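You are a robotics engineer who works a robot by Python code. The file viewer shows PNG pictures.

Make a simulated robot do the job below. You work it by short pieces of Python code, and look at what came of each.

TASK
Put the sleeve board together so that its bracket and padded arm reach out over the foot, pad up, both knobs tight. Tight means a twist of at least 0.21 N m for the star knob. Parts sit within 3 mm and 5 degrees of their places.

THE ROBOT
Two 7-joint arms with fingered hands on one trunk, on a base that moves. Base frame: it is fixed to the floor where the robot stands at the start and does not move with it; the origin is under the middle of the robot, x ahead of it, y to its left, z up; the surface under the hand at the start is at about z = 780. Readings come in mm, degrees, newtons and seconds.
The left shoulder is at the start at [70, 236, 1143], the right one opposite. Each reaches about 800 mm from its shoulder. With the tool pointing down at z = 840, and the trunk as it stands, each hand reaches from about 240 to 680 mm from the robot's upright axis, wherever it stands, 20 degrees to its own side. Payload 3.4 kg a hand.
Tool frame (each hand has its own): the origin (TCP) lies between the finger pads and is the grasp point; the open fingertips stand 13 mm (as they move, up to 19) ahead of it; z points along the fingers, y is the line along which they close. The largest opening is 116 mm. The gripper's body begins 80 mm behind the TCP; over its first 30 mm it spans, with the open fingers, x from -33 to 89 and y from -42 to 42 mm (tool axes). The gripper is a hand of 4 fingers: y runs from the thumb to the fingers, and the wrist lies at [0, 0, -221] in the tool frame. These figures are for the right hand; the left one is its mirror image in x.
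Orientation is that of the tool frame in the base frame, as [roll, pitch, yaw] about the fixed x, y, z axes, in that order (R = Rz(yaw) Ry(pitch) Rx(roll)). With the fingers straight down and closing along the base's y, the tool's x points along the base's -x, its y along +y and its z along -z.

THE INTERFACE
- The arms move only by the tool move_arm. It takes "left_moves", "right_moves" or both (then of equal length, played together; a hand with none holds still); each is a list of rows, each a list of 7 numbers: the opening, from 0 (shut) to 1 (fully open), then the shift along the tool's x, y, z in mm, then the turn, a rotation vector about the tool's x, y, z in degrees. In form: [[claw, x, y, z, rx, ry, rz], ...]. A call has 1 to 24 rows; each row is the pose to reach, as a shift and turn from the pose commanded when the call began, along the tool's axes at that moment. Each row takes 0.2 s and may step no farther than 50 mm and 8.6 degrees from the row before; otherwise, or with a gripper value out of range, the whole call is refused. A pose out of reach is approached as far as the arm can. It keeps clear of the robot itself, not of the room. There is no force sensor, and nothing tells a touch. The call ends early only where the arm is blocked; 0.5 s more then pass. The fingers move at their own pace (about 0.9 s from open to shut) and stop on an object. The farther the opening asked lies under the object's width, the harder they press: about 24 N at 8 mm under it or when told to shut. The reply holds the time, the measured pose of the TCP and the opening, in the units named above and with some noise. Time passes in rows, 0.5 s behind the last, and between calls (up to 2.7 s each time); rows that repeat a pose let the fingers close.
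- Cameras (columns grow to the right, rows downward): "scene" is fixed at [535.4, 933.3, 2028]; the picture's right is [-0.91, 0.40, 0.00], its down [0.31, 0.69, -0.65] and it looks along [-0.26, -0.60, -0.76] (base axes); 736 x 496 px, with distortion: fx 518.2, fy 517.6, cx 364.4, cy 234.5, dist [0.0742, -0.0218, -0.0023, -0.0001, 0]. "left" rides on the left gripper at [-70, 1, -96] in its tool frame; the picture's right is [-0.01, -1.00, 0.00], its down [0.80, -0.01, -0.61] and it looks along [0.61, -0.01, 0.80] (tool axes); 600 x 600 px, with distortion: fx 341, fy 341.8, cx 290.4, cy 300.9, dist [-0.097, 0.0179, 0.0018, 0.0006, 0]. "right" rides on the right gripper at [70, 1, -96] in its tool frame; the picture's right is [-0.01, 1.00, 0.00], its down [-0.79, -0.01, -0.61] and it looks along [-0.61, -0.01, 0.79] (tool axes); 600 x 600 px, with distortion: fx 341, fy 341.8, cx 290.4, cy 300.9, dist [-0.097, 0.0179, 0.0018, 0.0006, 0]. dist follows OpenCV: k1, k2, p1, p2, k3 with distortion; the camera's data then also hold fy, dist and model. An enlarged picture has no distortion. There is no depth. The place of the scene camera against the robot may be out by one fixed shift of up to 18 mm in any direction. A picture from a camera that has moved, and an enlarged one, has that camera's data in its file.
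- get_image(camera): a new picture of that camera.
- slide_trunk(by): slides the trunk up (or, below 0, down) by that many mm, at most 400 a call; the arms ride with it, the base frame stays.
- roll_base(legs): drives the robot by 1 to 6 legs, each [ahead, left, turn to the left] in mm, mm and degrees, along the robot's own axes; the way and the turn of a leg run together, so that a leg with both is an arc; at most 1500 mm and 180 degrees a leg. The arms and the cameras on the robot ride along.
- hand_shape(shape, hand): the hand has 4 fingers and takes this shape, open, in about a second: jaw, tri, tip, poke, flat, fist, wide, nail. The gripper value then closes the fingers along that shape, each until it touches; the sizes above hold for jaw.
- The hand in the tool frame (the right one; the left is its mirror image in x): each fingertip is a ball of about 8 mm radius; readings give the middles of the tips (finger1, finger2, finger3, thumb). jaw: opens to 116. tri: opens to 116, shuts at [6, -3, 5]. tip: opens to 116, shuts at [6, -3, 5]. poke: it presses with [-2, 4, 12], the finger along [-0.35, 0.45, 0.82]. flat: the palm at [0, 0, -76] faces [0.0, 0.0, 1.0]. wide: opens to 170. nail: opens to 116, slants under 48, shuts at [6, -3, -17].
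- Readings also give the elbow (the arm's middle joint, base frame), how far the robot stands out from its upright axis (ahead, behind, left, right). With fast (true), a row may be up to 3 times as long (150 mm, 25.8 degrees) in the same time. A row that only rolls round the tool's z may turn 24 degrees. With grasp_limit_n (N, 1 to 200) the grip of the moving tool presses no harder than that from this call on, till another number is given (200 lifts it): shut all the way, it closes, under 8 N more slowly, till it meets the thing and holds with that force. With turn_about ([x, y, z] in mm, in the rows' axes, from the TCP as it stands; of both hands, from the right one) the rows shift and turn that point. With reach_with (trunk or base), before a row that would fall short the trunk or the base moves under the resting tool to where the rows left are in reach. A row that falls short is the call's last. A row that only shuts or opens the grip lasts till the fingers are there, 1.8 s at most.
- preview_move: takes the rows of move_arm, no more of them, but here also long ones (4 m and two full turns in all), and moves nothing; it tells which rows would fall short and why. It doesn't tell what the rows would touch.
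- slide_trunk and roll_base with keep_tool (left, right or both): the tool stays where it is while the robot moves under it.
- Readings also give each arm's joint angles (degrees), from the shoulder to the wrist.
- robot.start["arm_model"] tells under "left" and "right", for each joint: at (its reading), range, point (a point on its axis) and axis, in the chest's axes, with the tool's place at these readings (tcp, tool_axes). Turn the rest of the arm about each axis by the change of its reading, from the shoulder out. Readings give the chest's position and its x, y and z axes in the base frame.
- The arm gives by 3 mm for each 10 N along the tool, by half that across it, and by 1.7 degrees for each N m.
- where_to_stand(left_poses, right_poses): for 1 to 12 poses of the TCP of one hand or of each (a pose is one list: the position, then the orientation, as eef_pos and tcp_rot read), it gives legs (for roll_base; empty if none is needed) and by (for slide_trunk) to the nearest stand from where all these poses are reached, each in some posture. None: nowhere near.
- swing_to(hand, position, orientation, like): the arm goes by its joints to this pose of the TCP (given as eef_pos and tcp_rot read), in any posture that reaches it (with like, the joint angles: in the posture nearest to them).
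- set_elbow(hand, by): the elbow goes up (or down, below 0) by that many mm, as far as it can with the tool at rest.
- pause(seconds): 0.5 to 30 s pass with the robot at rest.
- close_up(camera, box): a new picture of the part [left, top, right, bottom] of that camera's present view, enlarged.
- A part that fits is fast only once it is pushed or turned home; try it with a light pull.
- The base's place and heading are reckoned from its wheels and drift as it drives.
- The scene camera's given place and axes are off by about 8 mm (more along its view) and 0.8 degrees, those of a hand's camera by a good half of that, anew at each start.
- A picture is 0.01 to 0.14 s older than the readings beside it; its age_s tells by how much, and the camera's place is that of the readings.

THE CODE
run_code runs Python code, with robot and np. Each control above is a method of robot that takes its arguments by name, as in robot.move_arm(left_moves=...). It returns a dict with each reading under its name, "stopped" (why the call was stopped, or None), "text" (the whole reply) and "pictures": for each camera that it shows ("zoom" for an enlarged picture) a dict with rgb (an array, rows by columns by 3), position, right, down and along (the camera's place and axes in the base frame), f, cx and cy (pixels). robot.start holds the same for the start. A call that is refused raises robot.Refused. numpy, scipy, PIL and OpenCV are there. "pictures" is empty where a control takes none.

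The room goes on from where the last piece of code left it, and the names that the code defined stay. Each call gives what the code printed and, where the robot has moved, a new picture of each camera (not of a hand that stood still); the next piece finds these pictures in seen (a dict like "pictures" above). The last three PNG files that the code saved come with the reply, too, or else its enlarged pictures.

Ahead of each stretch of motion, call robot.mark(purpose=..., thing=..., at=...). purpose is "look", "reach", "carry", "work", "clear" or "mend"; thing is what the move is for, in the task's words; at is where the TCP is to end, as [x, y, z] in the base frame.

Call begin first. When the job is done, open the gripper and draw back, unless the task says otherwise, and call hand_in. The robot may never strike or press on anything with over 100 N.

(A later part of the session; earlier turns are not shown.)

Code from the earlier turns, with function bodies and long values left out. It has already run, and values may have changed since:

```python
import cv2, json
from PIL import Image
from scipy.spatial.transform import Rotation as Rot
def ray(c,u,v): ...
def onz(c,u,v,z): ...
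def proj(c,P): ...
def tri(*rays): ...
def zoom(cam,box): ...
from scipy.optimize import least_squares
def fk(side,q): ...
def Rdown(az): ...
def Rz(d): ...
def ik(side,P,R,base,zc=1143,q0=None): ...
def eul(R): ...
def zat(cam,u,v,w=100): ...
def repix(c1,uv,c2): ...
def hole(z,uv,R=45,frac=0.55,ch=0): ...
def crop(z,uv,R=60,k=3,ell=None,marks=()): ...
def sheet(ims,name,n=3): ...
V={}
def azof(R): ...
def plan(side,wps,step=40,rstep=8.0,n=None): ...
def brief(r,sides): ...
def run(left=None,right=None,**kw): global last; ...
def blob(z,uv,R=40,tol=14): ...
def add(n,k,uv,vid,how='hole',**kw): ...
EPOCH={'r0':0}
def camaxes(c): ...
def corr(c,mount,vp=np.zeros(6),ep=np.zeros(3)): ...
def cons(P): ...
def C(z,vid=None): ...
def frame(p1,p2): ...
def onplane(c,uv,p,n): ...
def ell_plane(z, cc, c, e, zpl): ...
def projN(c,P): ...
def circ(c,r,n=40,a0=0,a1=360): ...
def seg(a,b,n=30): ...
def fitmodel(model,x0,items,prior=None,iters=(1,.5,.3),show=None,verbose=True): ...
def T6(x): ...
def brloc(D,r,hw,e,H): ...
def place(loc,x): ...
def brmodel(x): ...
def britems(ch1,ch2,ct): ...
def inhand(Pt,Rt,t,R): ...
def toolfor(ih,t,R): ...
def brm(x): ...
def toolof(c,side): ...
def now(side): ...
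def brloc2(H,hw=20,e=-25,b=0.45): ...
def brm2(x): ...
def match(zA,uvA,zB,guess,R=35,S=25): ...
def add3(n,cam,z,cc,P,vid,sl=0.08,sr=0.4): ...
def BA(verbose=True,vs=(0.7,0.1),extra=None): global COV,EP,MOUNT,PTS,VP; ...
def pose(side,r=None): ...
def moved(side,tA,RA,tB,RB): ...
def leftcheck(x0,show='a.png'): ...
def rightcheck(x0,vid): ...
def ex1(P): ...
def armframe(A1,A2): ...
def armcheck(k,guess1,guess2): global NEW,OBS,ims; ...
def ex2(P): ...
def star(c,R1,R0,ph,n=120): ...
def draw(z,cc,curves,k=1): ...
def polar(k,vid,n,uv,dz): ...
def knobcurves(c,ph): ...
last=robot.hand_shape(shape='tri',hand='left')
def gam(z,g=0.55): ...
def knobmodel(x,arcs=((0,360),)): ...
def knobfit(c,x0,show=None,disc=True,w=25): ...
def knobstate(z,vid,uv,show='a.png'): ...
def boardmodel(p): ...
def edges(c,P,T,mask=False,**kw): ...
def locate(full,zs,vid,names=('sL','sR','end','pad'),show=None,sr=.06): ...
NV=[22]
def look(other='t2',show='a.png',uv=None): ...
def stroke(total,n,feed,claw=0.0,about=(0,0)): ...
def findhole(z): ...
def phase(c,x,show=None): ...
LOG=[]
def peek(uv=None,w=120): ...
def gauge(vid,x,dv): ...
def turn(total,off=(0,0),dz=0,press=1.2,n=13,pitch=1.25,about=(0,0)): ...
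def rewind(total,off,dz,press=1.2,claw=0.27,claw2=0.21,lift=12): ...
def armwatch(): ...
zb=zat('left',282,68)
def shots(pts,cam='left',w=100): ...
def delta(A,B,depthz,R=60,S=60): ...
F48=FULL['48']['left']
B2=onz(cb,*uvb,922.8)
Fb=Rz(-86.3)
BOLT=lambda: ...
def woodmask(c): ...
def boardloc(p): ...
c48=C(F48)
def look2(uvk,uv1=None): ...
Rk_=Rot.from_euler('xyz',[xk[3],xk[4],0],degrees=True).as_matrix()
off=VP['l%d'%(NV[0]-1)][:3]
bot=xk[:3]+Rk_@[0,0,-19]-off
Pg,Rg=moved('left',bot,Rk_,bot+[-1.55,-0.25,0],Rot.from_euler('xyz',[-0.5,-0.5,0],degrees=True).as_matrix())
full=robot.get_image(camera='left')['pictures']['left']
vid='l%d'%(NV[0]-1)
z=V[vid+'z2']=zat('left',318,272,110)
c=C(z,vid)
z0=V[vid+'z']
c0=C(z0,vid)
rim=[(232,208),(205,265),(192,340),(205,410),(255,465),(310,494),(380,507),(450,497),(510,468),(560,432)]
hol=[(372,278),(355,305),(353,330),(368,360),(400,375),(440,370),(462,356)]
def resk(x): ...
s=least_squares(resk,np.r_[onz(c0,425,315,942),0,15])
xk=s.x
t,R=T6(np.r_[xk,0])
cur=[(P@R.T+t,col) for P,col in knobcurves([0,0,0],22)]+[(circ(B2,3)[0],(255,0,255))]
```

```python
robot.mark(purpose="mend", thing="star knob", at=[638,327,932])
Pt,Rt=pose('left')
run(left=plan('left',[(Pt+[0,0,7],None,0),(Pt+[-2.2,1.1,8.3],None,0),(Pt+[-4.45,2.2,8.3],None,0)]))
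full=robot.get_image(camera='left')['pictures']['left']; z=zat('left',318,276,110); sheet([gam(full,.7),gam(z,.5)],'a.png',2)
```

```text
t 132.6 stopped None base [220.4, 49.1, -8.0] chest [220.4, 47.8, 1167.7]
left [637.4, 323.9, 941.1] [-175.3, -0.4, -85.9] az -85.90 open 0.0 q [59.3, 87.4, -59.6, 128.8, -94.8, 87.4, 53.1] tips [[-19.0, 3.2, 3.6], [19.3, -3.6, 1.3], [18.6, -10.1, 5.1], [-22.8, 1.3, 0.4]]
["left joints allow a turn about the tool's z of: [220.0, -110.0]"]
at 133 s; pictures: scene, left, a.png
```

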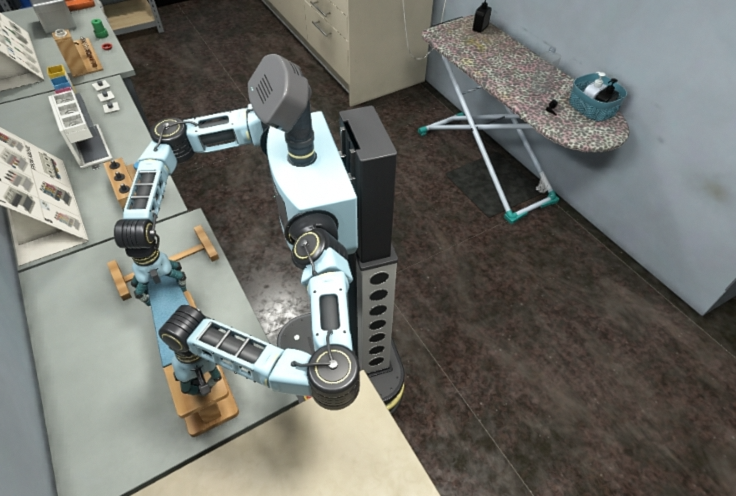

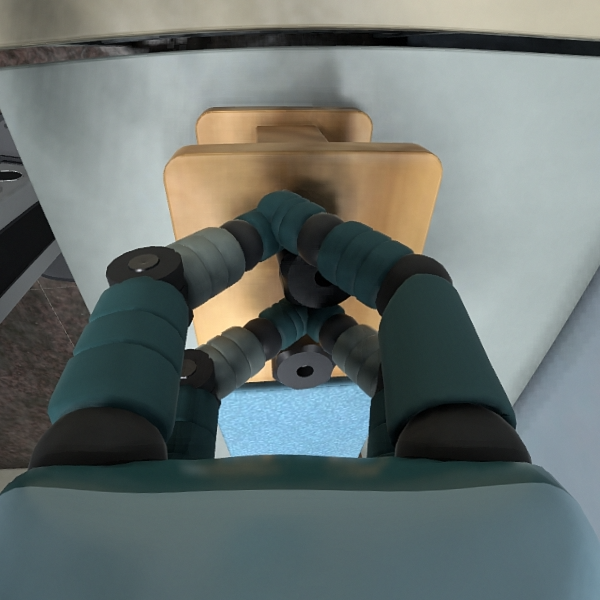

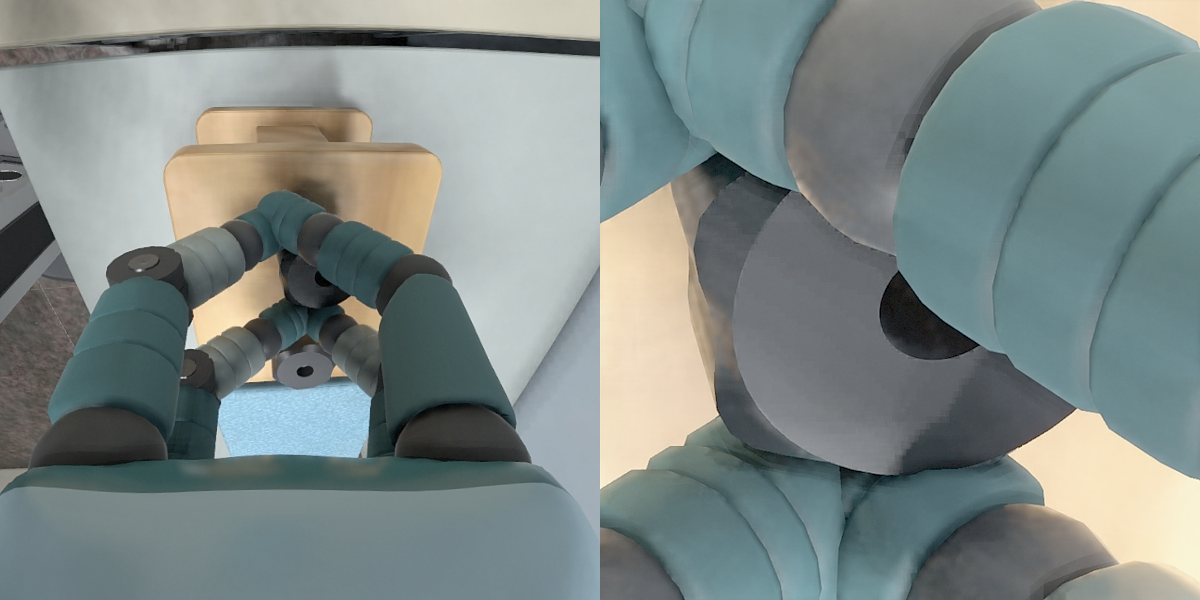

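```python
def fingmask(c,d=13):
    hsv=cv2.cvtColor(cv2.GaussianBlur(gam(c,.5),(0,0),1.5),cv2.COLOR_RGB2HSV)
    return cv2.dilate(((hsv[...,0]>75)&(hsv[...,0]<100)&(hsv[...,1]>55)).astype(np.uint8),np.ones((d,d),np.uint8))
def look3(rim,hol,zc=(318,276,110),uv1=(304,370),extra=None):
    vid='l%d'%NV[0]; NV[0]+=1; EPOCH[vid]=2
    full=robot.get_image(camera='left')['pictures']['left']; full['cam']='left'; V[vid]=full
    z=V[vid+'z']=zat('left',*zc); locate(full,[],vid,names=('sL','sR','end')); c=C(z,vid)
    def rk(x):
        t,R=T6(np.r_[x,0]); return np.array([np.linalg.norm(onplane(c,uv,t,R[:,2])-t)-r for L,r in ((rim,14),(hol,4.23)) for uv in L])
    x=least_squares(rk,np.r_[onz(c,*np.mean(hol,0),940),0,5]).x
    cg=dict(c,rgb=gam(c,.5)); t,R=T6(np.r_[x,0])
    def ang(L): 
        a=np.unwrap([np.arctan2(*(R.T@(onplane(c,uv,t,R[:,2])-t))[[1,0]]) for uv in L]); return np.degrees(a.min()),np.degrees(a.max())
    ar,ah=ang(rim),ang(hol)
    mod=lambda x: place({'disc':circ((0,0,0),14,80,*ar),'hole':circ((0,0,0),4.22,30,*ah)},np.r_[x,0])
    x=fitmodel(mod,x,[(cg,n,dict(w=6,ch=[.33]*3,ming=.5)) for n in ('disc','hole')],iters=(1,.6,.5),show='b.png')
    t,R=T6(np.r_[x,0]); Pt,Rt=toolof(z,'left'); Pt=Pt+VP[vid][:3]
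    z1=V[vid+'k']=zat('left',*uv1); c1=C(z1,vid); x1=knobfit(c1,np.r_[onz(c1,*repix(full,uv1,z1),929.5),0,0],None,w=15)
    with np.printoptions(precision=2):
        print(x,'in hand',Rt.T@(t-Pt),'tool',Pt,'\ntop - tip',t-B2,'bottom - tip',t+R@[0,0,-19]-B2,'\nknob 1 from B2',Fb.T@(x1[:3]-B2))
    return x,c
xk,c=look3([(190,195),(152,240),(136,300),(137,360),(165,415),(215,452),(290,474),(360,468),(420,447),(468,414)],[(296,273),(281,300),(283,330),(300,350),(330,359),(358,355),(375,347)])
t,R=T6(np.r_[xk,0]); ims=[draw(c,c,[(P@R.T+t,col) for P,col in knobcurves([0,0,0],ph_)]+[(circ(B2,3)[0],(255,0,255))]) for ph_ in (5,10,15,20)]; sheet(ims,'a.png',2)
```

```text
[('sL', 18, -0.0, 0.0), ('sR', 20, -0.0, 0.2), ('end', 40, -0.2, 1.2)]
view [0.6  0.76 0.05 0.01 0.   0.06]
[('disc', 80, 0.0, 0.7), ('hole', 30, -0.3, 0.7)]
[('hole', 48, -0.5, 0.8), ('disc', 90, 0.2, 0.9)]
[653.58 329.77 942.16  -1.28   4.47] in hand [ -2.48 -14.61   1.77] tool [639.09 326.21 942.73] 
top - tip [ 2.87  1.26 19.36] bottom - tip [1.39 0.83 0.42] 
knob 1 from B2 [63.63 -0.63  6.92]
at 133 s; pictures: b.png, a.png
```

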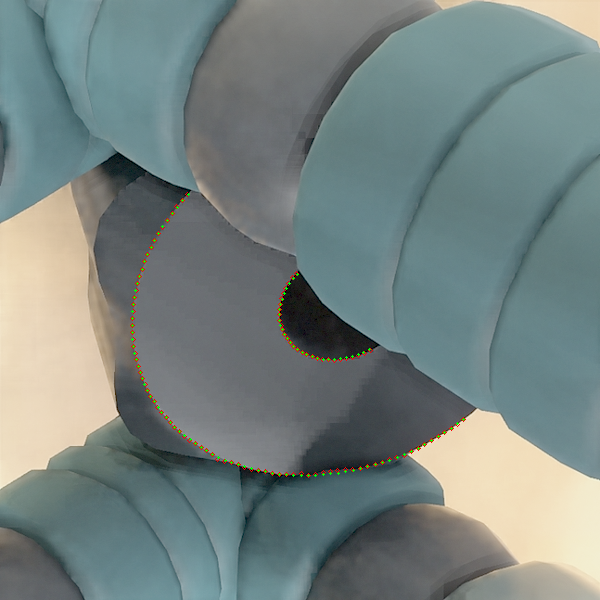

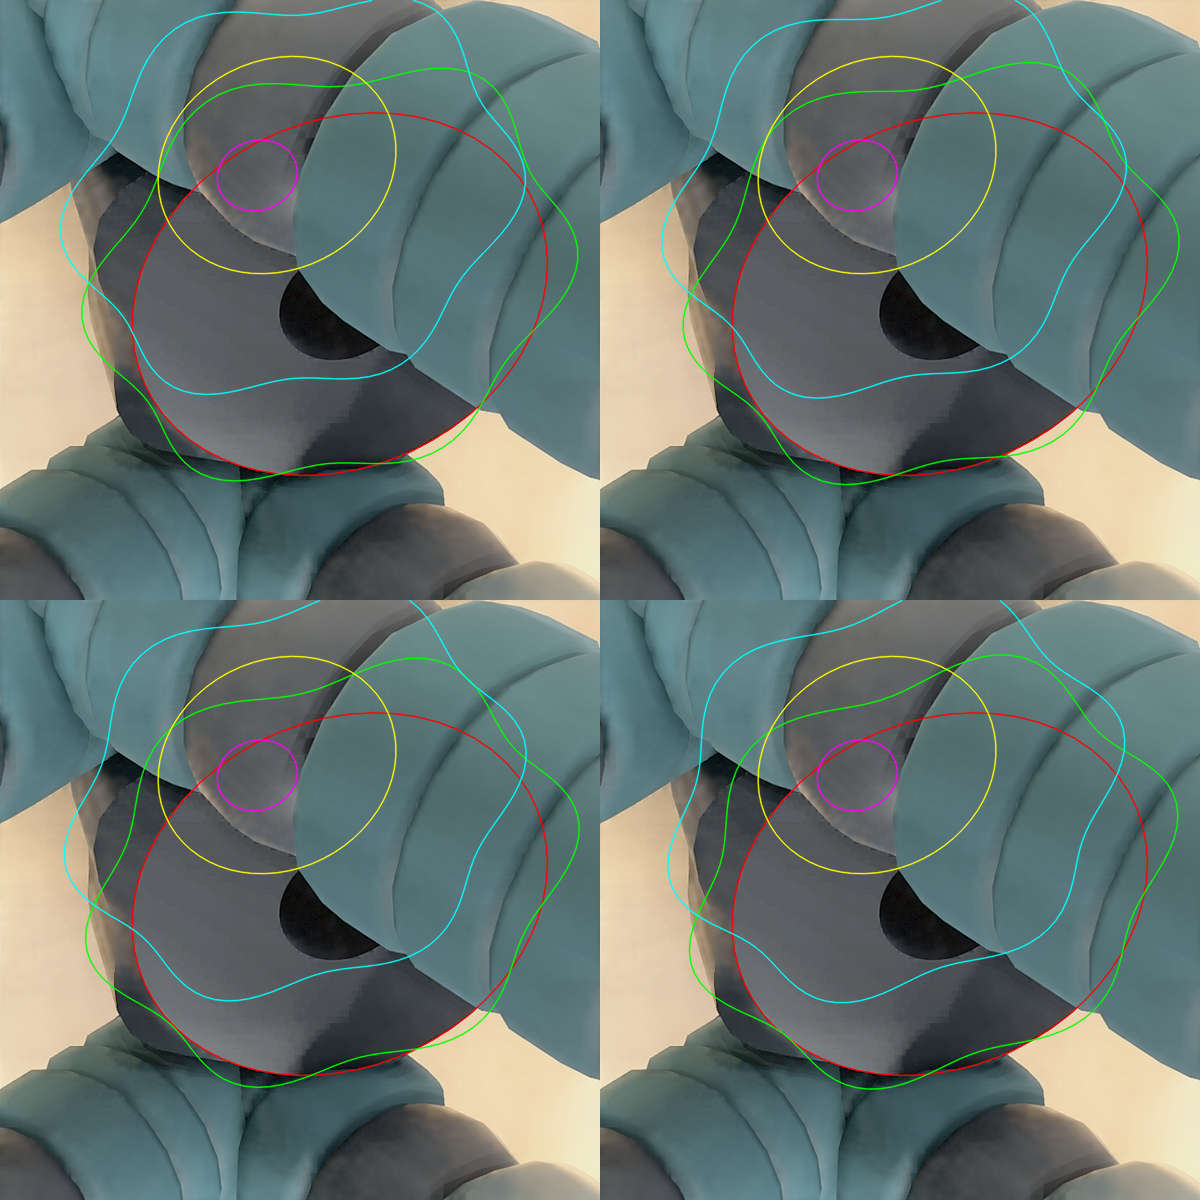

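```python
def silh(c,x,ph):
    t,R=T6(np.r_[x[:5],0]); m=np.zeros((2400,2400),np.uint8)
    prev=None
    for dz in np.linspace(2.2,13,28): cv2.fillPoly(m,[np.round((projN(c,star([0,0,-dz],17,14.8,ph)@R.T+t)+.5)*4).astype(np.int32)],1)
    cv2.fillPoly(m,[np.round((projN(c,circ((0,0,0),14,90)[0]@R.T+t)+.5)*4).astype(np.int32)],1)
    return m
g=gam(c,.5).astype(np.float32); rows=[]
for v in range(190,412,12):
    pr=cv2.GaussianBlur(g,(0,0),1)[v,40:130].mean(1); j=np.argmin(np.gradient(pr)[:int(42+ (v-190)*0.2)]); rows.append((v,40+j))
print(rows)
ims=[]
for ph_ in (32,37,42,47):
    m=silh(c,xk,ph_); print(ph_,[round(np.argmax(m[v*4+2])/4-.5-u,0) for v,u in rows])
    ims.append(draw(c,c,[(P@R.T+t,col) for P,col in knobcurves([0,0,0],ph_)])[120:500,40:420])
sheet([cv2.resize(i,None,fx=1.6,fy=1.6) for i in ims],'a.png',2)
```

```text
[(190, np.int64(71)), (202, np.int64(74)), (214, np.int64(78)), (226, np.int64(82)), (238, np.int64(86)), (250, np.int64(93)), (262, np.int64(95)), (274, np.int64(88)), (286, np.int64(100)), (298, np.int64(87)), (310, np.int64(89)), (322, np.int64(91)), (334, np.int64(94)), (346, np.int64(98)), (358, np.int64(101)), (370, np.int64(114)), (382, np.int64(113)), (394, np.int64(114)), (406, np.int64(116))]
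32 [np.float64(17.0), np.float64(16.0), np.float64(13.0), np.float64(8.0), np.float64(3.0), np.float64(-7.0), np.float64(-11.0), np.float64(-6.0), np.float64(-20.0), np.float64(-6.0), np.float64(-5.0), np.float64(-4.0), np.float64(-4.0), np.float64(-5.0), np.float64(-5.0), np.float64(-14.0), np.float64(-10.0), np.float64(-8.0), np.float64(-4.0)]
37 [np.float64(10.0), np.float64(10.0), np.float64(9.0), np.float64(8.0), np.float64(6.0), np.float64(-2.0), np.float64(-4.0), np.float64(1.0), np.float64(-12.0), np.float64(0.0), np.float64(-0.0), np.float64(0.0), np.float64(1.0), np.float64(0.0), np.float64(0.0), np.float64(-10.0), np.float64(-6.0), np.float64(-3.0), np.float64(-2.0)]
42 [np.float64(2.0), np.float64(2.0), np.float64(2.0), np.float64(1.0), np.float64(0.0), np.float64(-4.0), np.float64(-2.0), np.float64(7.0), np.float64(-6.0), np.float64(8.0), np.float64(6.0), np.float64(6.0), np.float64(7.0), np.float64(6.0), np.float64(6.0), np.float64(-4.0), np.float64(1.0), np.float64(3.0), np.float64(4.0)]
47 [np.float64(-4.0), np.float64(-5.0), np.float64(-6.0), np.float64(-7.0), np.float64(-8.0), np.float64(-11.0), np.float64(-10.0), np.float64(0.0), np.float64(-8.0), np.float64(9.0), np.float64(13.0), np.float64(14.0), np.float64(14.0), np.float64(12.0), np.float64(13.0), np.float64(3.0), np.float64(8.0), np.float64(10.0), np.float64(11.0)]
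at 133 s; pictures: a.png
```

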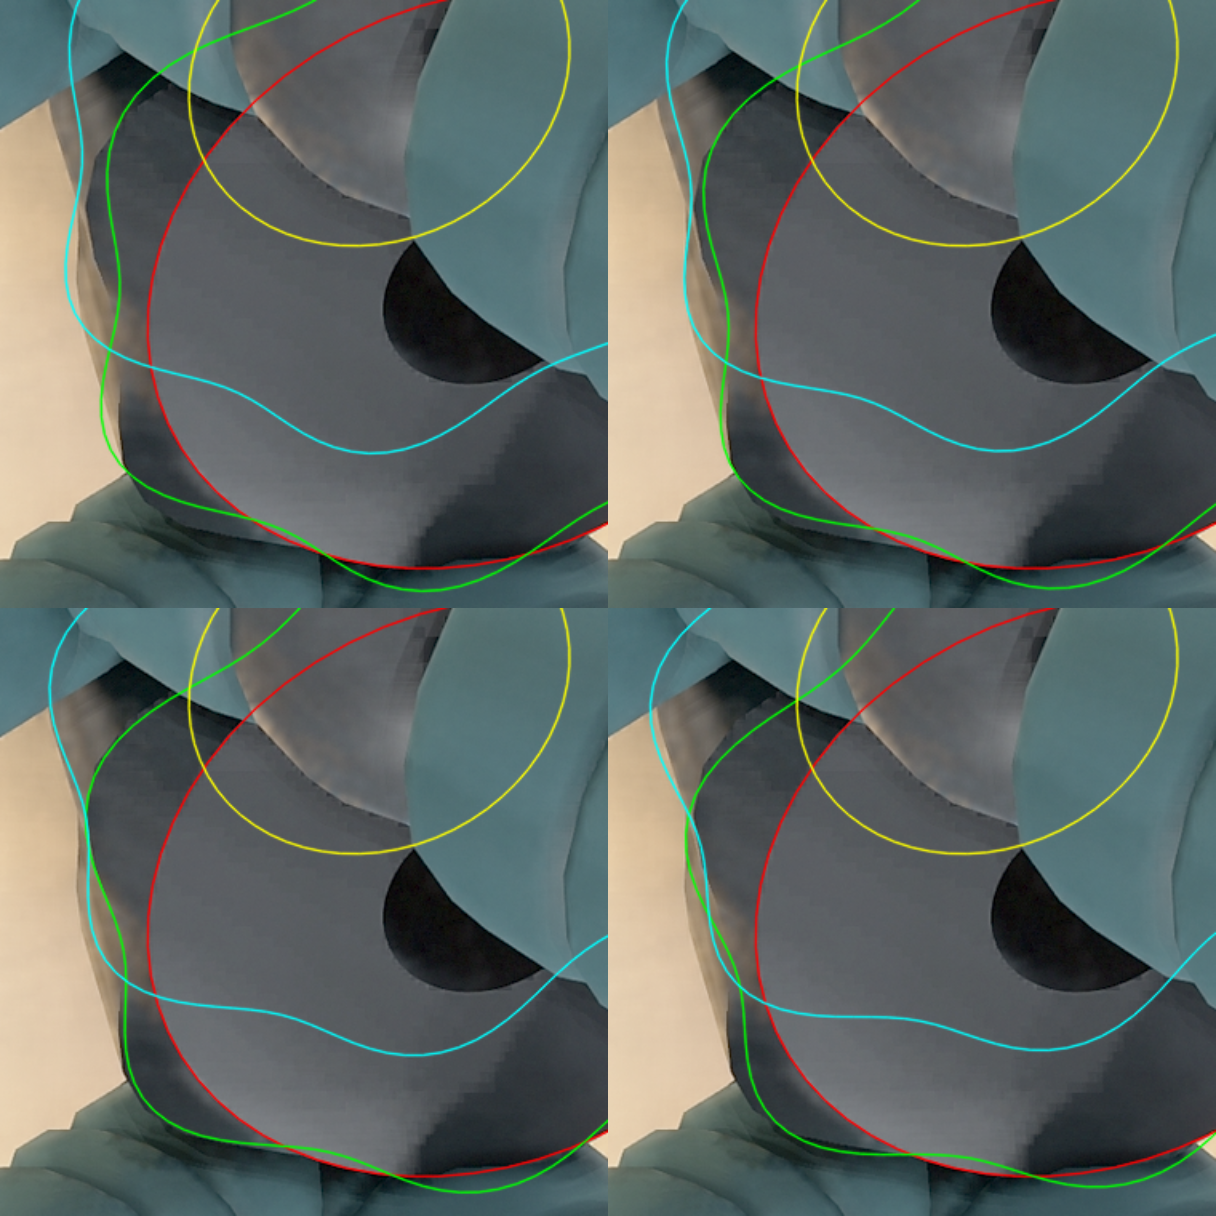

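```python
Pt,Rt=pose('left')
run(left=plan('left',[(Pt+[-1.3,-0.5,0.3],None,0),(Pt+[-1.3,-0.5,-3],None,0,1.7)]))
full=robot.get_image(camera='left')['pictures']['left']; z=zat('left',318,276,110); sheet([gam(full,.7),gam(z,.5)],'a.png',2)
```

```text
t 133.8 stopped None base [220.4, 49.1, -8.0] chest [220.0, 47.6, 1167.8]
left [636.4, 325.9, 941.4] [-175.2, -0.4, -85.9] az -85.90 open 0.0 q [59.0, 87.8, -59.7, 129.3, -95.0, 86.9, 53.2] tips [[-18.0, 2.1, 4.5], [19.3, -3.6, 1.3], [19.7, -9.0, 4.5], [-24.1, 2.1, 1.1]]
["left joints allow a turn about the tool's z of: [220.0, -110.0]"]
at 134 s; pictures: scene, a.png
```

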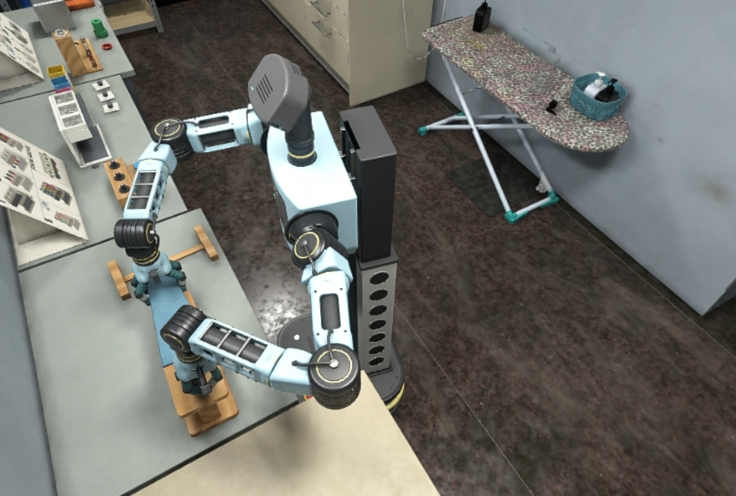

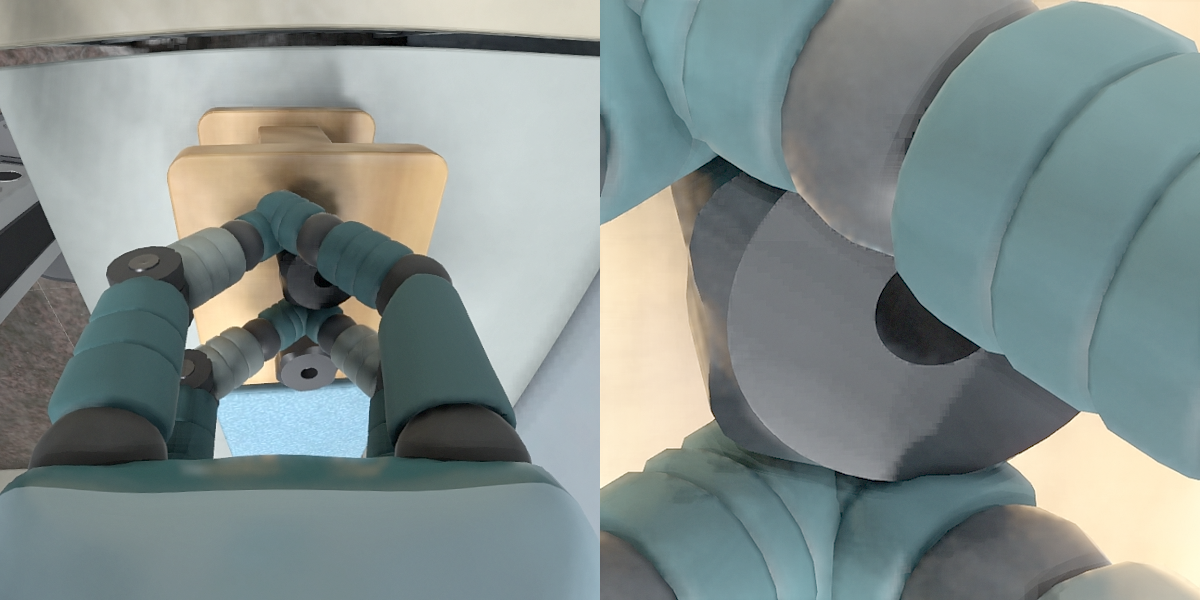

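```python
xk,c=look3([(186,195),(147,243),(131,303),(132,363),(160,420),(212,458),(288,480),(358,474),(420,452),(470,418)],[(293,274),(277,303),(279,335),(296,355),(326,365),(355,361),(374,351)],uv1=(309,373))
t,R=T6(np.r_[xk,0]); ims=[]
for ph_ in (39,42): ims.append(draw(c,c,[(P@R.T+t,col) for P,col in knobcurves([0,0,0],ph_)]+[(circ(B2,3)[0],(255,0,255))]))
sheet(ims,'a.png',2)
s=zat('scene',195,385,123); Image.fromarray(gam(s,.7)).save('c.png'); print([match(V['s48'],p,s,p,R=25)[0]-p for p in ((285,440),(622,425),(555,320))])
```

```text
[('sL', 18, -0.0, 0.0), ('sR', 21, 0.0, 0.3), ('end', 40, 0.1, 0.9)]
view [ 0.49  1.36  0.45  0.02 -0.02 -0.01]
[('disc', 80, -0.0, 0.7), ('hole', 30, -0.2, 0.7)]
[('hole', 48, -0.5, 0.7), ('disc', 90, 0.0, 1.0)]
[651.5  329.8  941.24  -1.93   2.97] in hand [ -2.42 -14.28   1.26] tool [637.39 326.34 941.34] 
top - tip [ 0.79  1.29 18.44] bottom - tip [-0.19  0.65 -0.52] 
knob 1 from B2 [63.31 -0.67  7.13]
[array([-0.1,  0.2]), array([-0.3,  0.3]), array([ 0.4, -0.3])]
at 134 s; pictures: b.png, a.png, c.png
```

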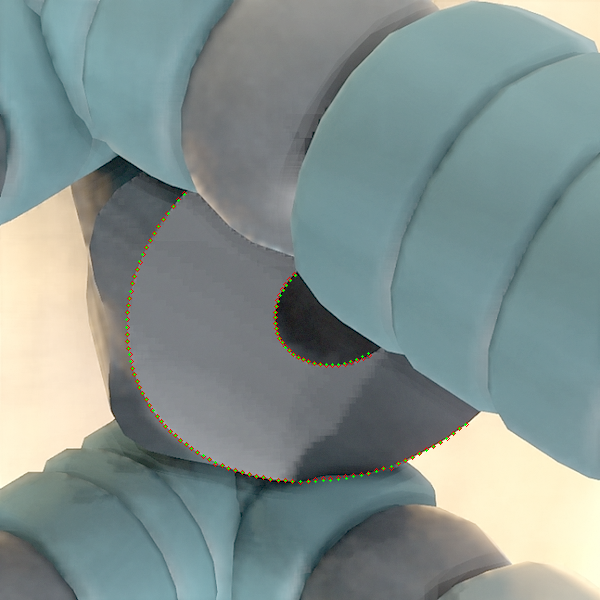

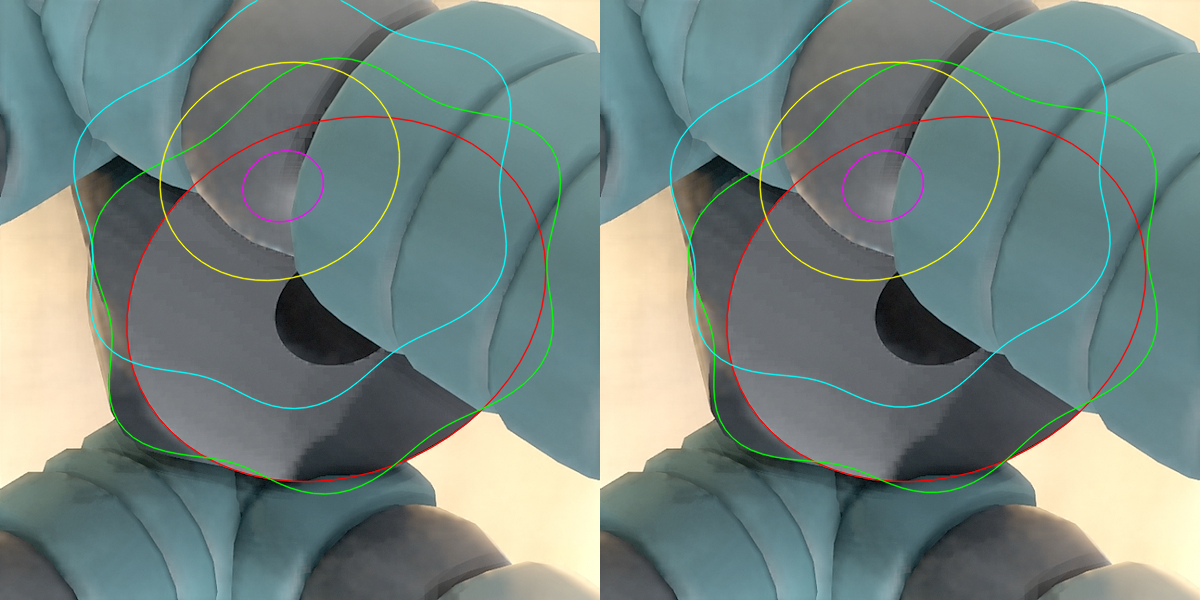

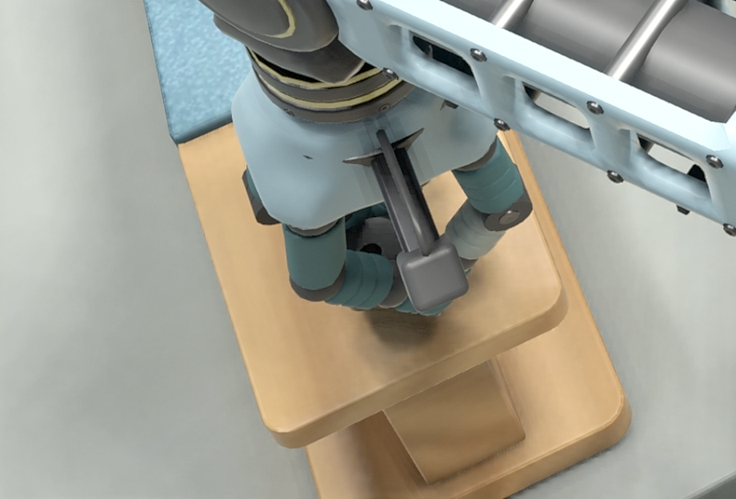

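```python
vid='l%d'%(NV[0]-1); t,R=T6(np.r_[xk,0])
cs=C(s); ims=[]; NEW=[]
ub,e=blob(V['s48'],(383,271),R=20,tol=22); print(ub,e)
Bs=onz(cs,*ub,922.8); print('scene B2',Bs,B2)
cur=[(circ((0,0,0),r_,40)[0]@R.T+t-B2+Bs,col) for r_,col in ((4.25,(0,255,0)),(14,(255,0,0)))]
im=draw(s,cs,cur,k=8)[215*8-200:290*8-200+200,335*8:420*8]; Image.fromarray(im).save('a.png')
# pad edge and bolt in the high view, pad edge and first knob in the present view
cw=C(V['l48w']); Fx=Fb[:,0]
V[vid+'p']=zat('left',305,380,140); cp=C(V[vid+'p'],vid); V[vid+'e']=zat('left',310,140,140)
sheet([gam(V[vid+'p'],.8),V[vid+'e']['rgb']],'b.png',2)
def padx(c,us,v0,v1,z=-13.2):
    g=cv2.GaussianBlur(c['rgb'].astype(np.float32),(0,0),1); d=g[...,0]-g[...,2]; out=[]
    for u in us:
        v=v0+np.argmin(np.gradient(d[v0:v1,u])); out.append(Fb.T@(onz(c,u,v,922.8+z)-B2))
    return np.array(out)[:,:2]
with np.printoptions(precision=2): print('high',padx(cw,(60,100,140,470,500),400,440).T)
```

```text
[383.  271.2] (11.763748168945312, 15.668685913085938, 59.29823303222656)
scene B2 [650.  327.2 922.8] [650.7 328.5 922.8]
high [[ 93.94  93.91  93.88  93.91  93.88]
 [-46.75 -37.85 -28.95  44.67  51.38]]
at 134 s; pictures: a.png, b.png
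```

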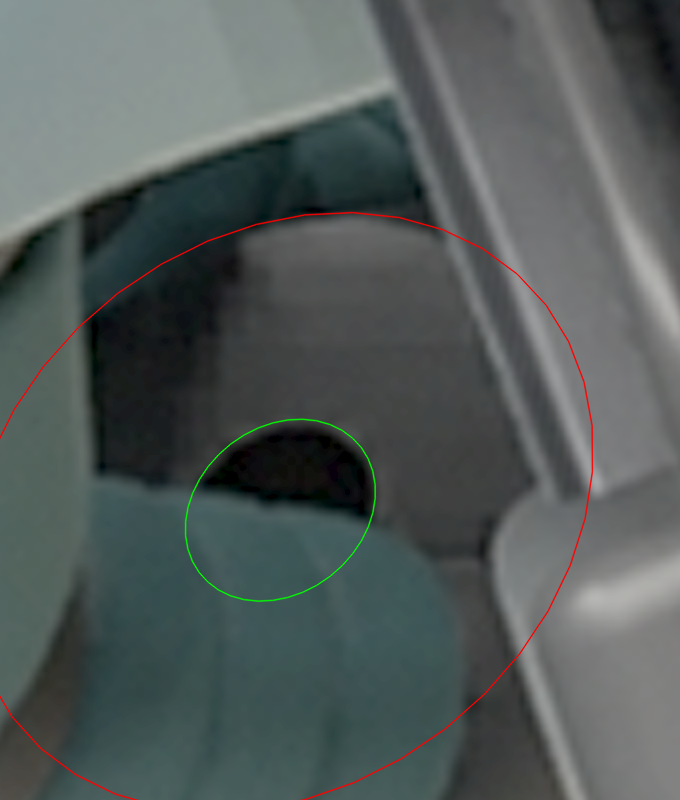

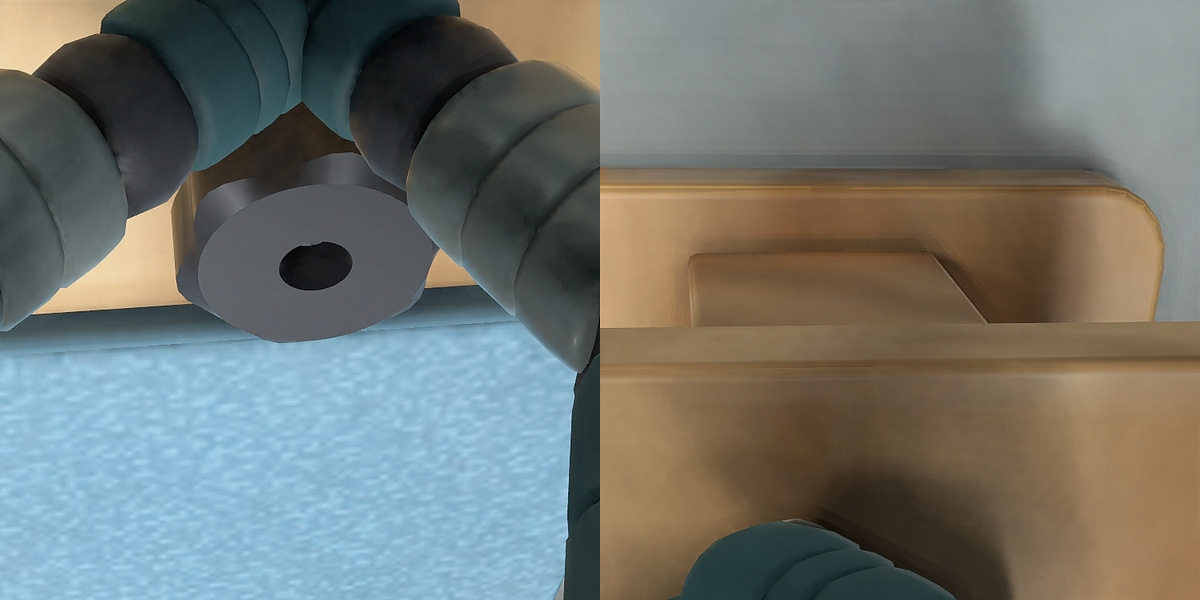

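```python
with np.printoptions(precision=2):
    print('now',padx(cp,(70,100,140,440,460),275,325).T)
    ce=C(V[vid+'e'],vid)
    print('end bottom now',Fb.T@(onz(ce,300,324.5,922.8-29)-B2),'top dark line',Fb.T@(onz(ce,300,364,922.8-14.5)-B2),'bracket foot',Fb.T@(onz(ce,200,252.5,798.3)-B2),'foot end',Fb.T@(onz(ce,200,187,798)-B2))
    g=F48['rgb'].astype(float).mean(2); print(np.c_[np.arange(92,126),g[92:126,250:262].mean(1),g[92:126,285:297].mean(1)].T)
    for v,z in ((115.5,-29),(119,-14.5),(98.5,-124.8)): print(v,Fb.T@(onz(c48,256,v,922.8+z)-B2))
    # knob 1 with the second knob's method, from earlier close views, against the outer bolt
    c37=C(zb); x37=LOG[-3][1]; print(LOG[-3][0],x37)
    for zt in (x37[2]-5.91,x37[2]-5.91-1): print('distance to outer tip',np.linalg.norm(onz(c37,290.5,340,zt)[:2]-x37[:2]),'tip dia',np.linalg.norm(onz(c37,230,340,zt)-onz(c37,351,340,zt)))
```

```text
now [[ 94.02  93.79  93.92  93.81  93.66]
 [-31.53 -27.3  -21.67  21.38  24.28]]
end bottom now [-36.05   0.66 -29.  ] top dark line [-35.86  -1.32 -14.5 ] bracket foot [ -25.85   -2.08 -124.5 ] foot end [ -35.1    -2.07 -124.8 ]
[[ 92.    93.    94.    95.    96.    97.    98.    99.   100.   101.   102.   103.   104.   105.   106.   107.   108.   109.   110.   111.   112.   113.
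  114.   115.   116.   117.   118.   119.   120.   121.   122.   123.   124.   125.  ]
 [134.11 134.69 132.14 134.5   93.67  96.56 114.14 136.47 170.03 171.61 165.61 164.44 161.83 160.53 159.39 158.25 157.   156.   154.92 153.17 152.92 152.22
  148.94 118.14 124.81 126.94 116.36 129.61 151.19 170.89 165.14 163.78 162.64 159.97]
 [124.36 120.64 115.83 119.75  98.14  71.28  74.44  95.83 113.03 126.08 120.58 117.28 109.86 105.44 103.83  96.75  96.14  95.47  94.33  85.61  90.    86.47
   89.    99.    95.61  95.    91.69 107.08 128.39 138.89 139.44 137.72 137.36 135.78]]
115.5 [-35.69 -20.91 -29.  ]
119 [-35.91 -19.76 -14.5 ]
98.5 [ -35.4   -28.45 -124.8 ]
l39 [645.36 280.88 928.24   0.01   0.05]
distance to outer tip 64.07975839230403 tip dia 6.017157992872244
distance to outer tip 64.04404370074012 tip dia 6.073490341309612
at 134 s; pictures: none, as the robot has not moved
```

```python
Pt,Rt=pose('left')
run(left=plan('left',[(Pt+[0,-0.3,2],None,0),(Pt+[0,-1.6,2],None,0),(Pt+[0,-1.6,-1.5],None,0,1.8)]))
full=robot.get_image(camera='left')['pictures']['left']; z=zat('left',318,276,110); sheet([gam(full,.7),gam(z,.5)],'a.png',2)
```

```text
t 135.1 stopped None base [220.4, 49.1, -8.0] chest [220.3, 47.9, 1167.7]
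left [635.6, 324.4, 939.6] [-175.3, -0.4, -85.9] az -85.90 open 0.0 q [58.8, 87.5, -59.8, 129.3, -95.3, 86.9, 53.6] tips [[-18.0, 2.1, 4.5], [19.3, -3.6, 1.3], [19.7, -9.0, 4.5], [-24.3, 0.5, 1.2]]
["left joints allow a turn about the tool's z of: [220.0, -110.0]"]
at 135 s; pictures: scene, a.png
```

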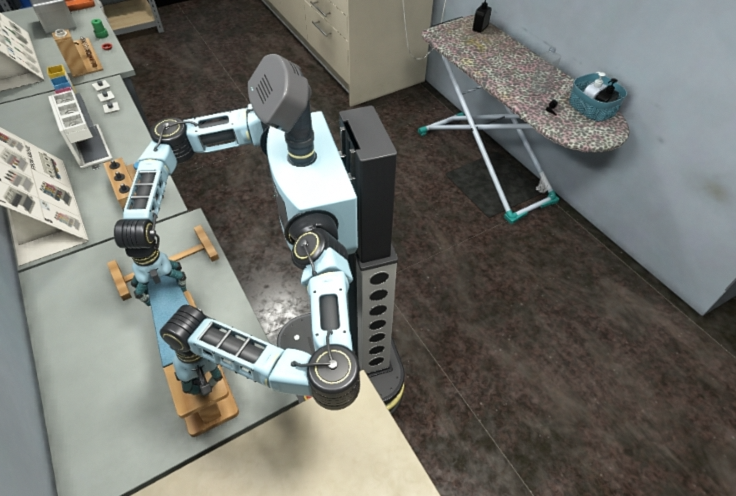

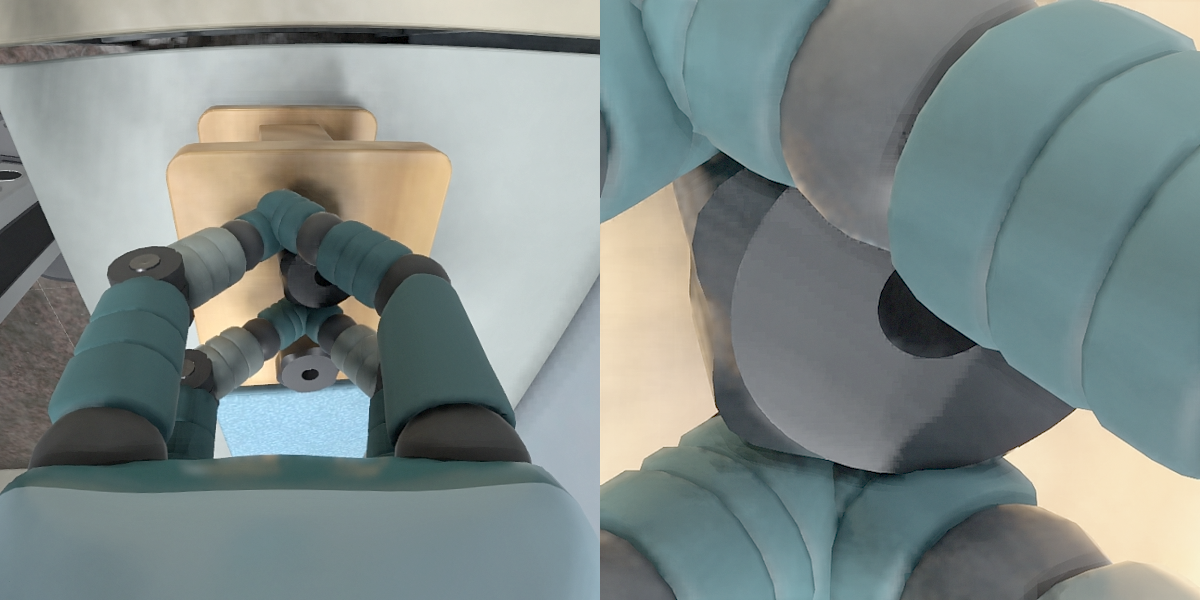

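```python
rim=[(188,193),(150,240),(134,300),(135,358),(163,413),(214,451),(290,472),(360,467),(420,446),(470,413)]
hol=[(293,270),(279,298),(281,328),(298,348),(328,357),(356,354),(374,345)]
x,c=look3(rim,hol,uv1=(310,375))
from PIL import Image
Image.fromarray(V['l%d'%(NV[0]-1)]['rgb']).save('a.png')
Image.fromarray(gam(c,.5)).save('c.png')
```

```text
[('sL', 18, -0.0, 0.0), ('sR', 21, 0.0, 0.2), ('end', 40, -0.2, 1.4)]
view [0.2  0.33 1.51 0.01 0.   0.08]
[('disc', 80, 0.0, 0.7), ('hole', 30, -0.4, 0.7)]
[('hole', 48, -0.5, 0.7), ('disc', 90, 0.2, 0.9)]
[651.69 328.29 938.46  -1.67   3.46] in hand [ -2.48 -14.55   2.01] tool [637.24 324.74 939.3 ] 
top - tip [ 0.98 -0.22 15.66] bottom - tip [-0.16 -0.77 -3.29] 
knob 1 from B2 [63.48 -0.59  7.02]
at 135 s; pictures: b.png, a.png, c.png
```

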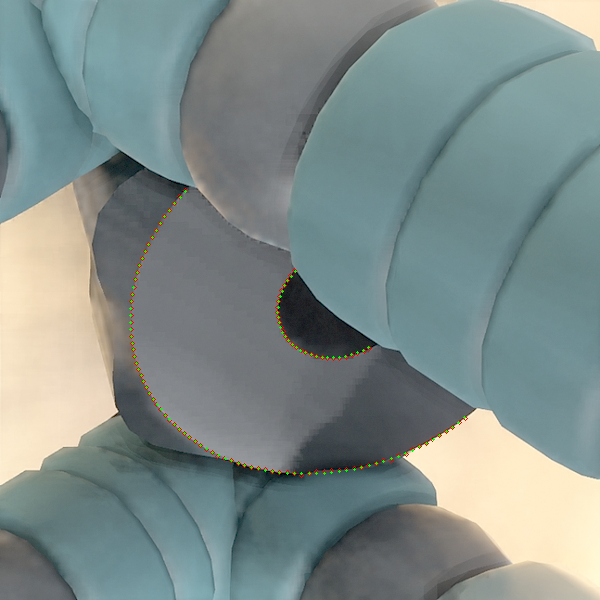

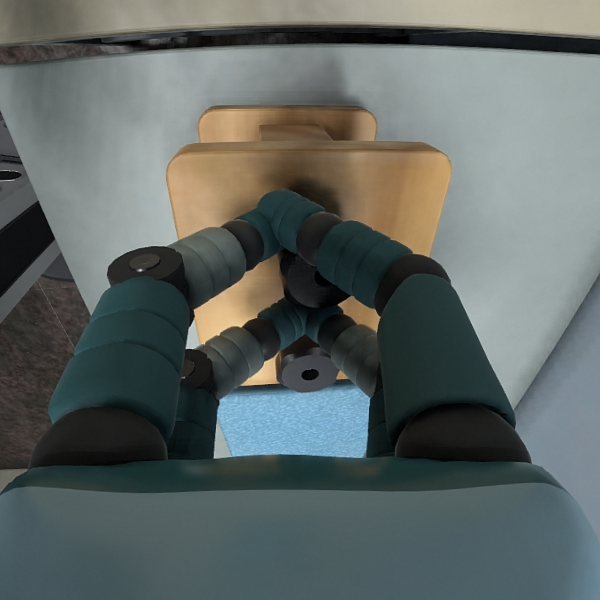

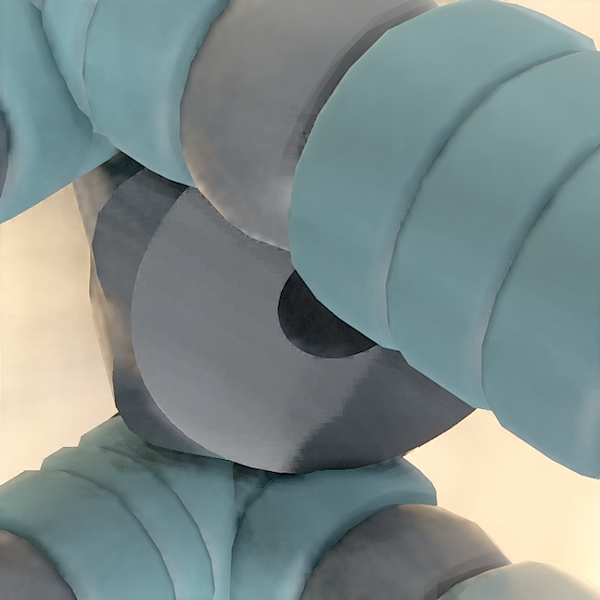

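```python
P,R=pose('left')
K=P+R@np.array([-2.48,-14.55,2.0])+[0,0,-14]
dR=Rot.from_euler('xyz',[0.8,-1.6,0],degrees=True).as_matrix()
Pn=K+dR@(P-K)+[0,0,-3.5]
print(P,Pn)
robot.mark(purpose='carry',thing='second star knob',at=[float(v) for v in Pn])
run(left=plan('left',[(Pn,dR@R,0.0,2.0)]))
x,c=look3(rim,hol,uv1=(310,378))
Image.fromarray(gam(c,.5)).save('c.png')
```

```text
[637.  324.4 937.8] [636.6 324.2 933.8]
t 135.9 stopped None base [220.4, 49.1, -8.0] chest [220.3, 47.9, 1167.7]
left [635.6, 323.3, 935.8] [-173.8, 0.2, -85.9] az -85.90 open 0.0 q [58.3, 87.8, -60.2, 130.8, -97.4, 85.9, 54.9] tips [[-18.0, 2.1, 4.5], [19.3, -3.6, 1.3], [19.7, -9.0, 4.5], [-24.3, 0.5, 1.2]]
["left joints allow a turn about the tool's z of: [220.0, -110.0]"]
[('sL', 18, 0.0, 0.1), ('sR', 17, -0.0, 0.2), ('end', 40, 0.0, 1.1)]
view [ 0.24  1.09  1.61  0.01 -0.01  0.  ]
[('disc', 80, 0.0, 0.6), ('hole', 30, -0.5, 0.8)]
[('hole', 48, -0.7, 0.6), ('disc', 90, 0.2, 0.9)]
[651.08 327.67 935.31  -0.78   2.04] in hand [ -2.51 -14.5    1.94] tool [636.67 324.08 935.67] 
top - tip [ 0.37 -0.84 12.51] bottom - tip [-0.31 -1.1  -6.47] 
knob 1 from B2 [63.33 -0.83  7.01]
at 136 s; pictures: scene, left, b.png, c.png
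```

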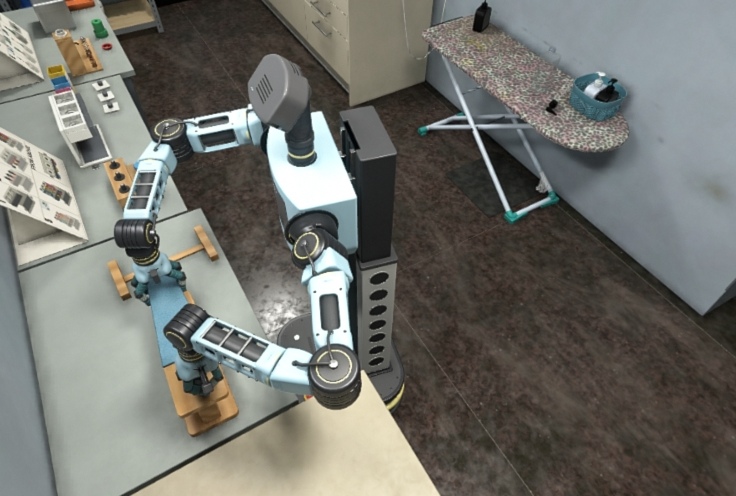

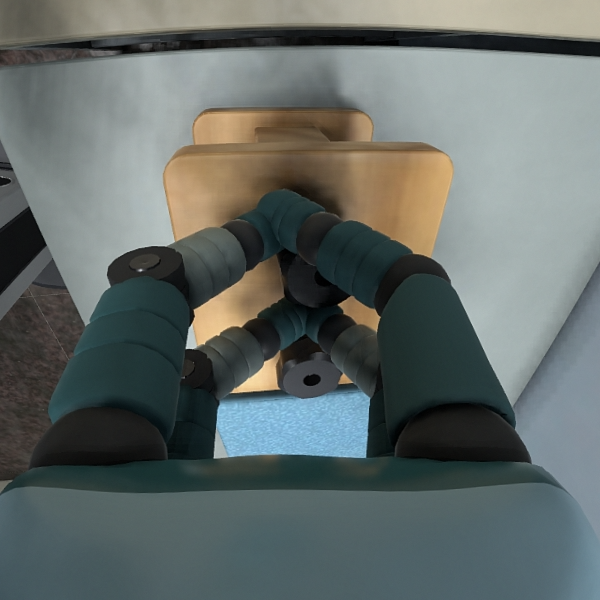

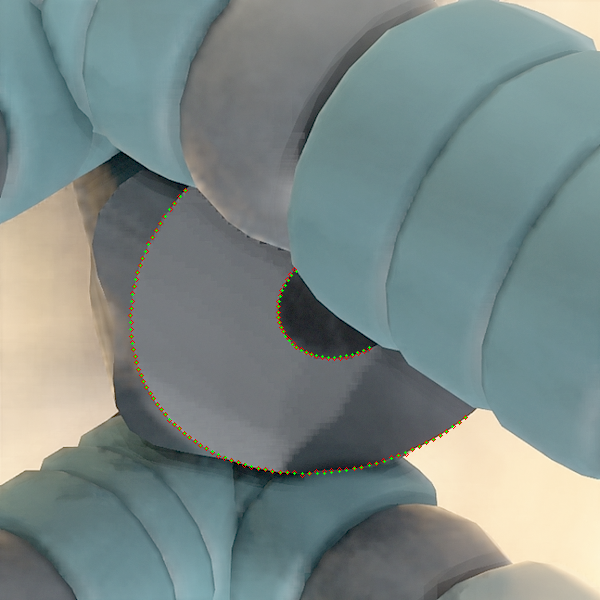

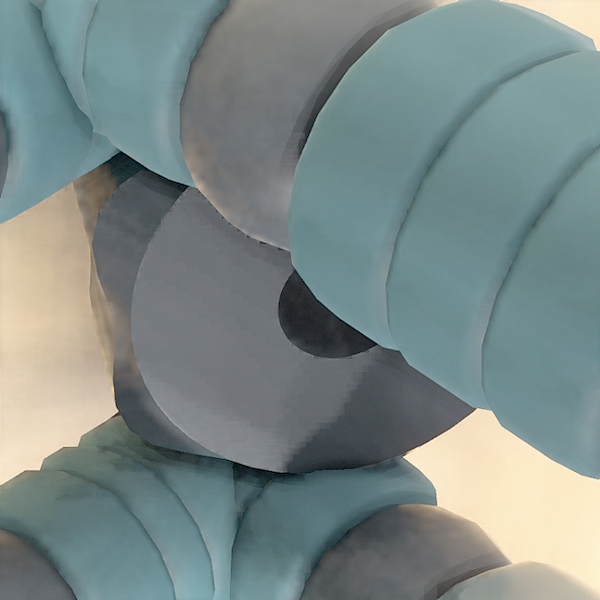

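```python
for vid,x_,ph,Pt,Rt in LOG:
    print(vid,np.round(x_,1),'ph',ph,'rel',round((ph-azof(Rt))%60,1),'az',round(azof(Rt),1),'ih',np.round(Rt.T@(x_[:3]-Pt),1))
print('phase now',phase(c,x))
print(last['text'])
```

```text
l26 [646.1 280.7 931.9   0.1   0.3] ph 32.5 rel 32.5 az 0.0 ih [-1.2  0.1 -2.8]
l27 [645.5 279.6 932.6  -0.1   0.1] ph 38.5 rel 38.5 az -0.0 ih [-1.   0.1 -4.6]
l28 [644.2 278.9 932.4   0.2   0.1] ph 11.0 rel 39.3 az 91.7 ih [-1. -1. -5.]
l29 [644.3 280.4 932.8  -0.    0.4] ph 7.0 rel 3.1 az 3.9 ih [-0.5  0.1 -2.3]
l30 [644.3 280.8 931.1  -0.    0.2] ph 42.0 rel 10.0 az 92.0 ih [-0.9 -1.  -4. ]
l31 [642.7 278.9 930.    0.    0.4] ph 45.0 rel 41.0 az 4.0 ih [ 0.9 -1.  -0.2]
l32 [644.7 280.  930.4  -0.    0.1] ph 15.5 rel 44.0 az 91.5 ih [-0.3 -1.7 -2.2]
l33 [645.3 279.8 931.6   0.    0.2] ph 16.5 rel 12.5 az 4.0 ih [-0.   0.4  0.7]
l34 [644.8 280.8 930.2   0.    0.3] ph 16.5 rel 12.6 az 3.9 ih [-0.1  0.5  0.7]
l35 [644.9 280.4 929.5   0.2   0.1] ph 17.0 rel 13.2 az -176.2 ih [-0.4 -1.3 -0.9]
l36 [644.7 280.1 929.8   0.1  -0. ] ph 33.0 rel 13.1 az 139.9 ih [-0.5 -1.3 -0.9]
l37 [646.  280.1 928.9   0.3  -0.2] ph 45.5 rel 13.5 az 92.0 ih [-0.5 -1.4 -0.8]
l38 [644.5 281.  929.8  -0.    0.2] ph 46.5 rel 42.5 az 4.0 ih [-0.5  0.4  2.7]
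l39 [645.4 280.9 928.2   0.    0.1] ph 23.0 rel 49.0 az -86.0 ih [-0.7 -0.4  0.9]
l40 [644.9 281.1 928.9   0.3   0.5] ph 22.0 rel 47.4 az -145.4 ih [-1.1 -2.3  0.4]
l41 [661.1 295.9 962.5   2.2   3.6] ph 53.0 rel 18.4 az -145.4 ih [-20.1  -2.3 -27.9]
phase now 40.5
time: 135.9
left_eef_pos: [635.6, 323.3, 935.8]
left_tcp_rot: [-173.8, 0.2, -85.9]
left_opening: 0.0
left_shape: tri
left_fingertips: [[-18.0, 2.1, 4.5], [19.3, -3.6, 1.3], [19.7, -9.0, 4.5], [-24.3, 0.5, 1.2]]
left_joint angles: [58.3, 87.8, -60.2, 130.8, -97.4, 85.9, 54.9]
left_elbow: [394.5, 536.3, 1160.3]
right_eef_pos: [670.1, 12.4, 910.8]
right_tcp_rot: [-179.8, 0.1, -84.9]
right_opening: 64.5
right_shape: jaw
right_fingertips: [[18.6, 41.3, 4.7], [-19.9, 42.9, 5.5], [-18.7, -42.0, 5.9], [18.9, -37.6, 4.0]]
right_joint angles: [86.9, 10.6, -92.4, 85.4, -93.0, 86.5, 62.0]
right_elbow: [525.1, -256.8, 1152.2]
left joints allow a turn about the tool's z of: [220.0, -110.0]
trunk travel left (down, up): [-671.0, 269.0]
robot x, y, heading: [220.4, 49.1, -8.0]
stands out: [524.0, 263.0, 575.0, 315.0]
chest position: [220.3, 47.9, 1167.7]
chest axes: [[0.9906, -0.1366, -0.0023], [0.1366, 0.9906, -0.0011], [0.0024, 0.0008, 1.0]]
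at 136 s; pictures: none, as the robot has not moved
```

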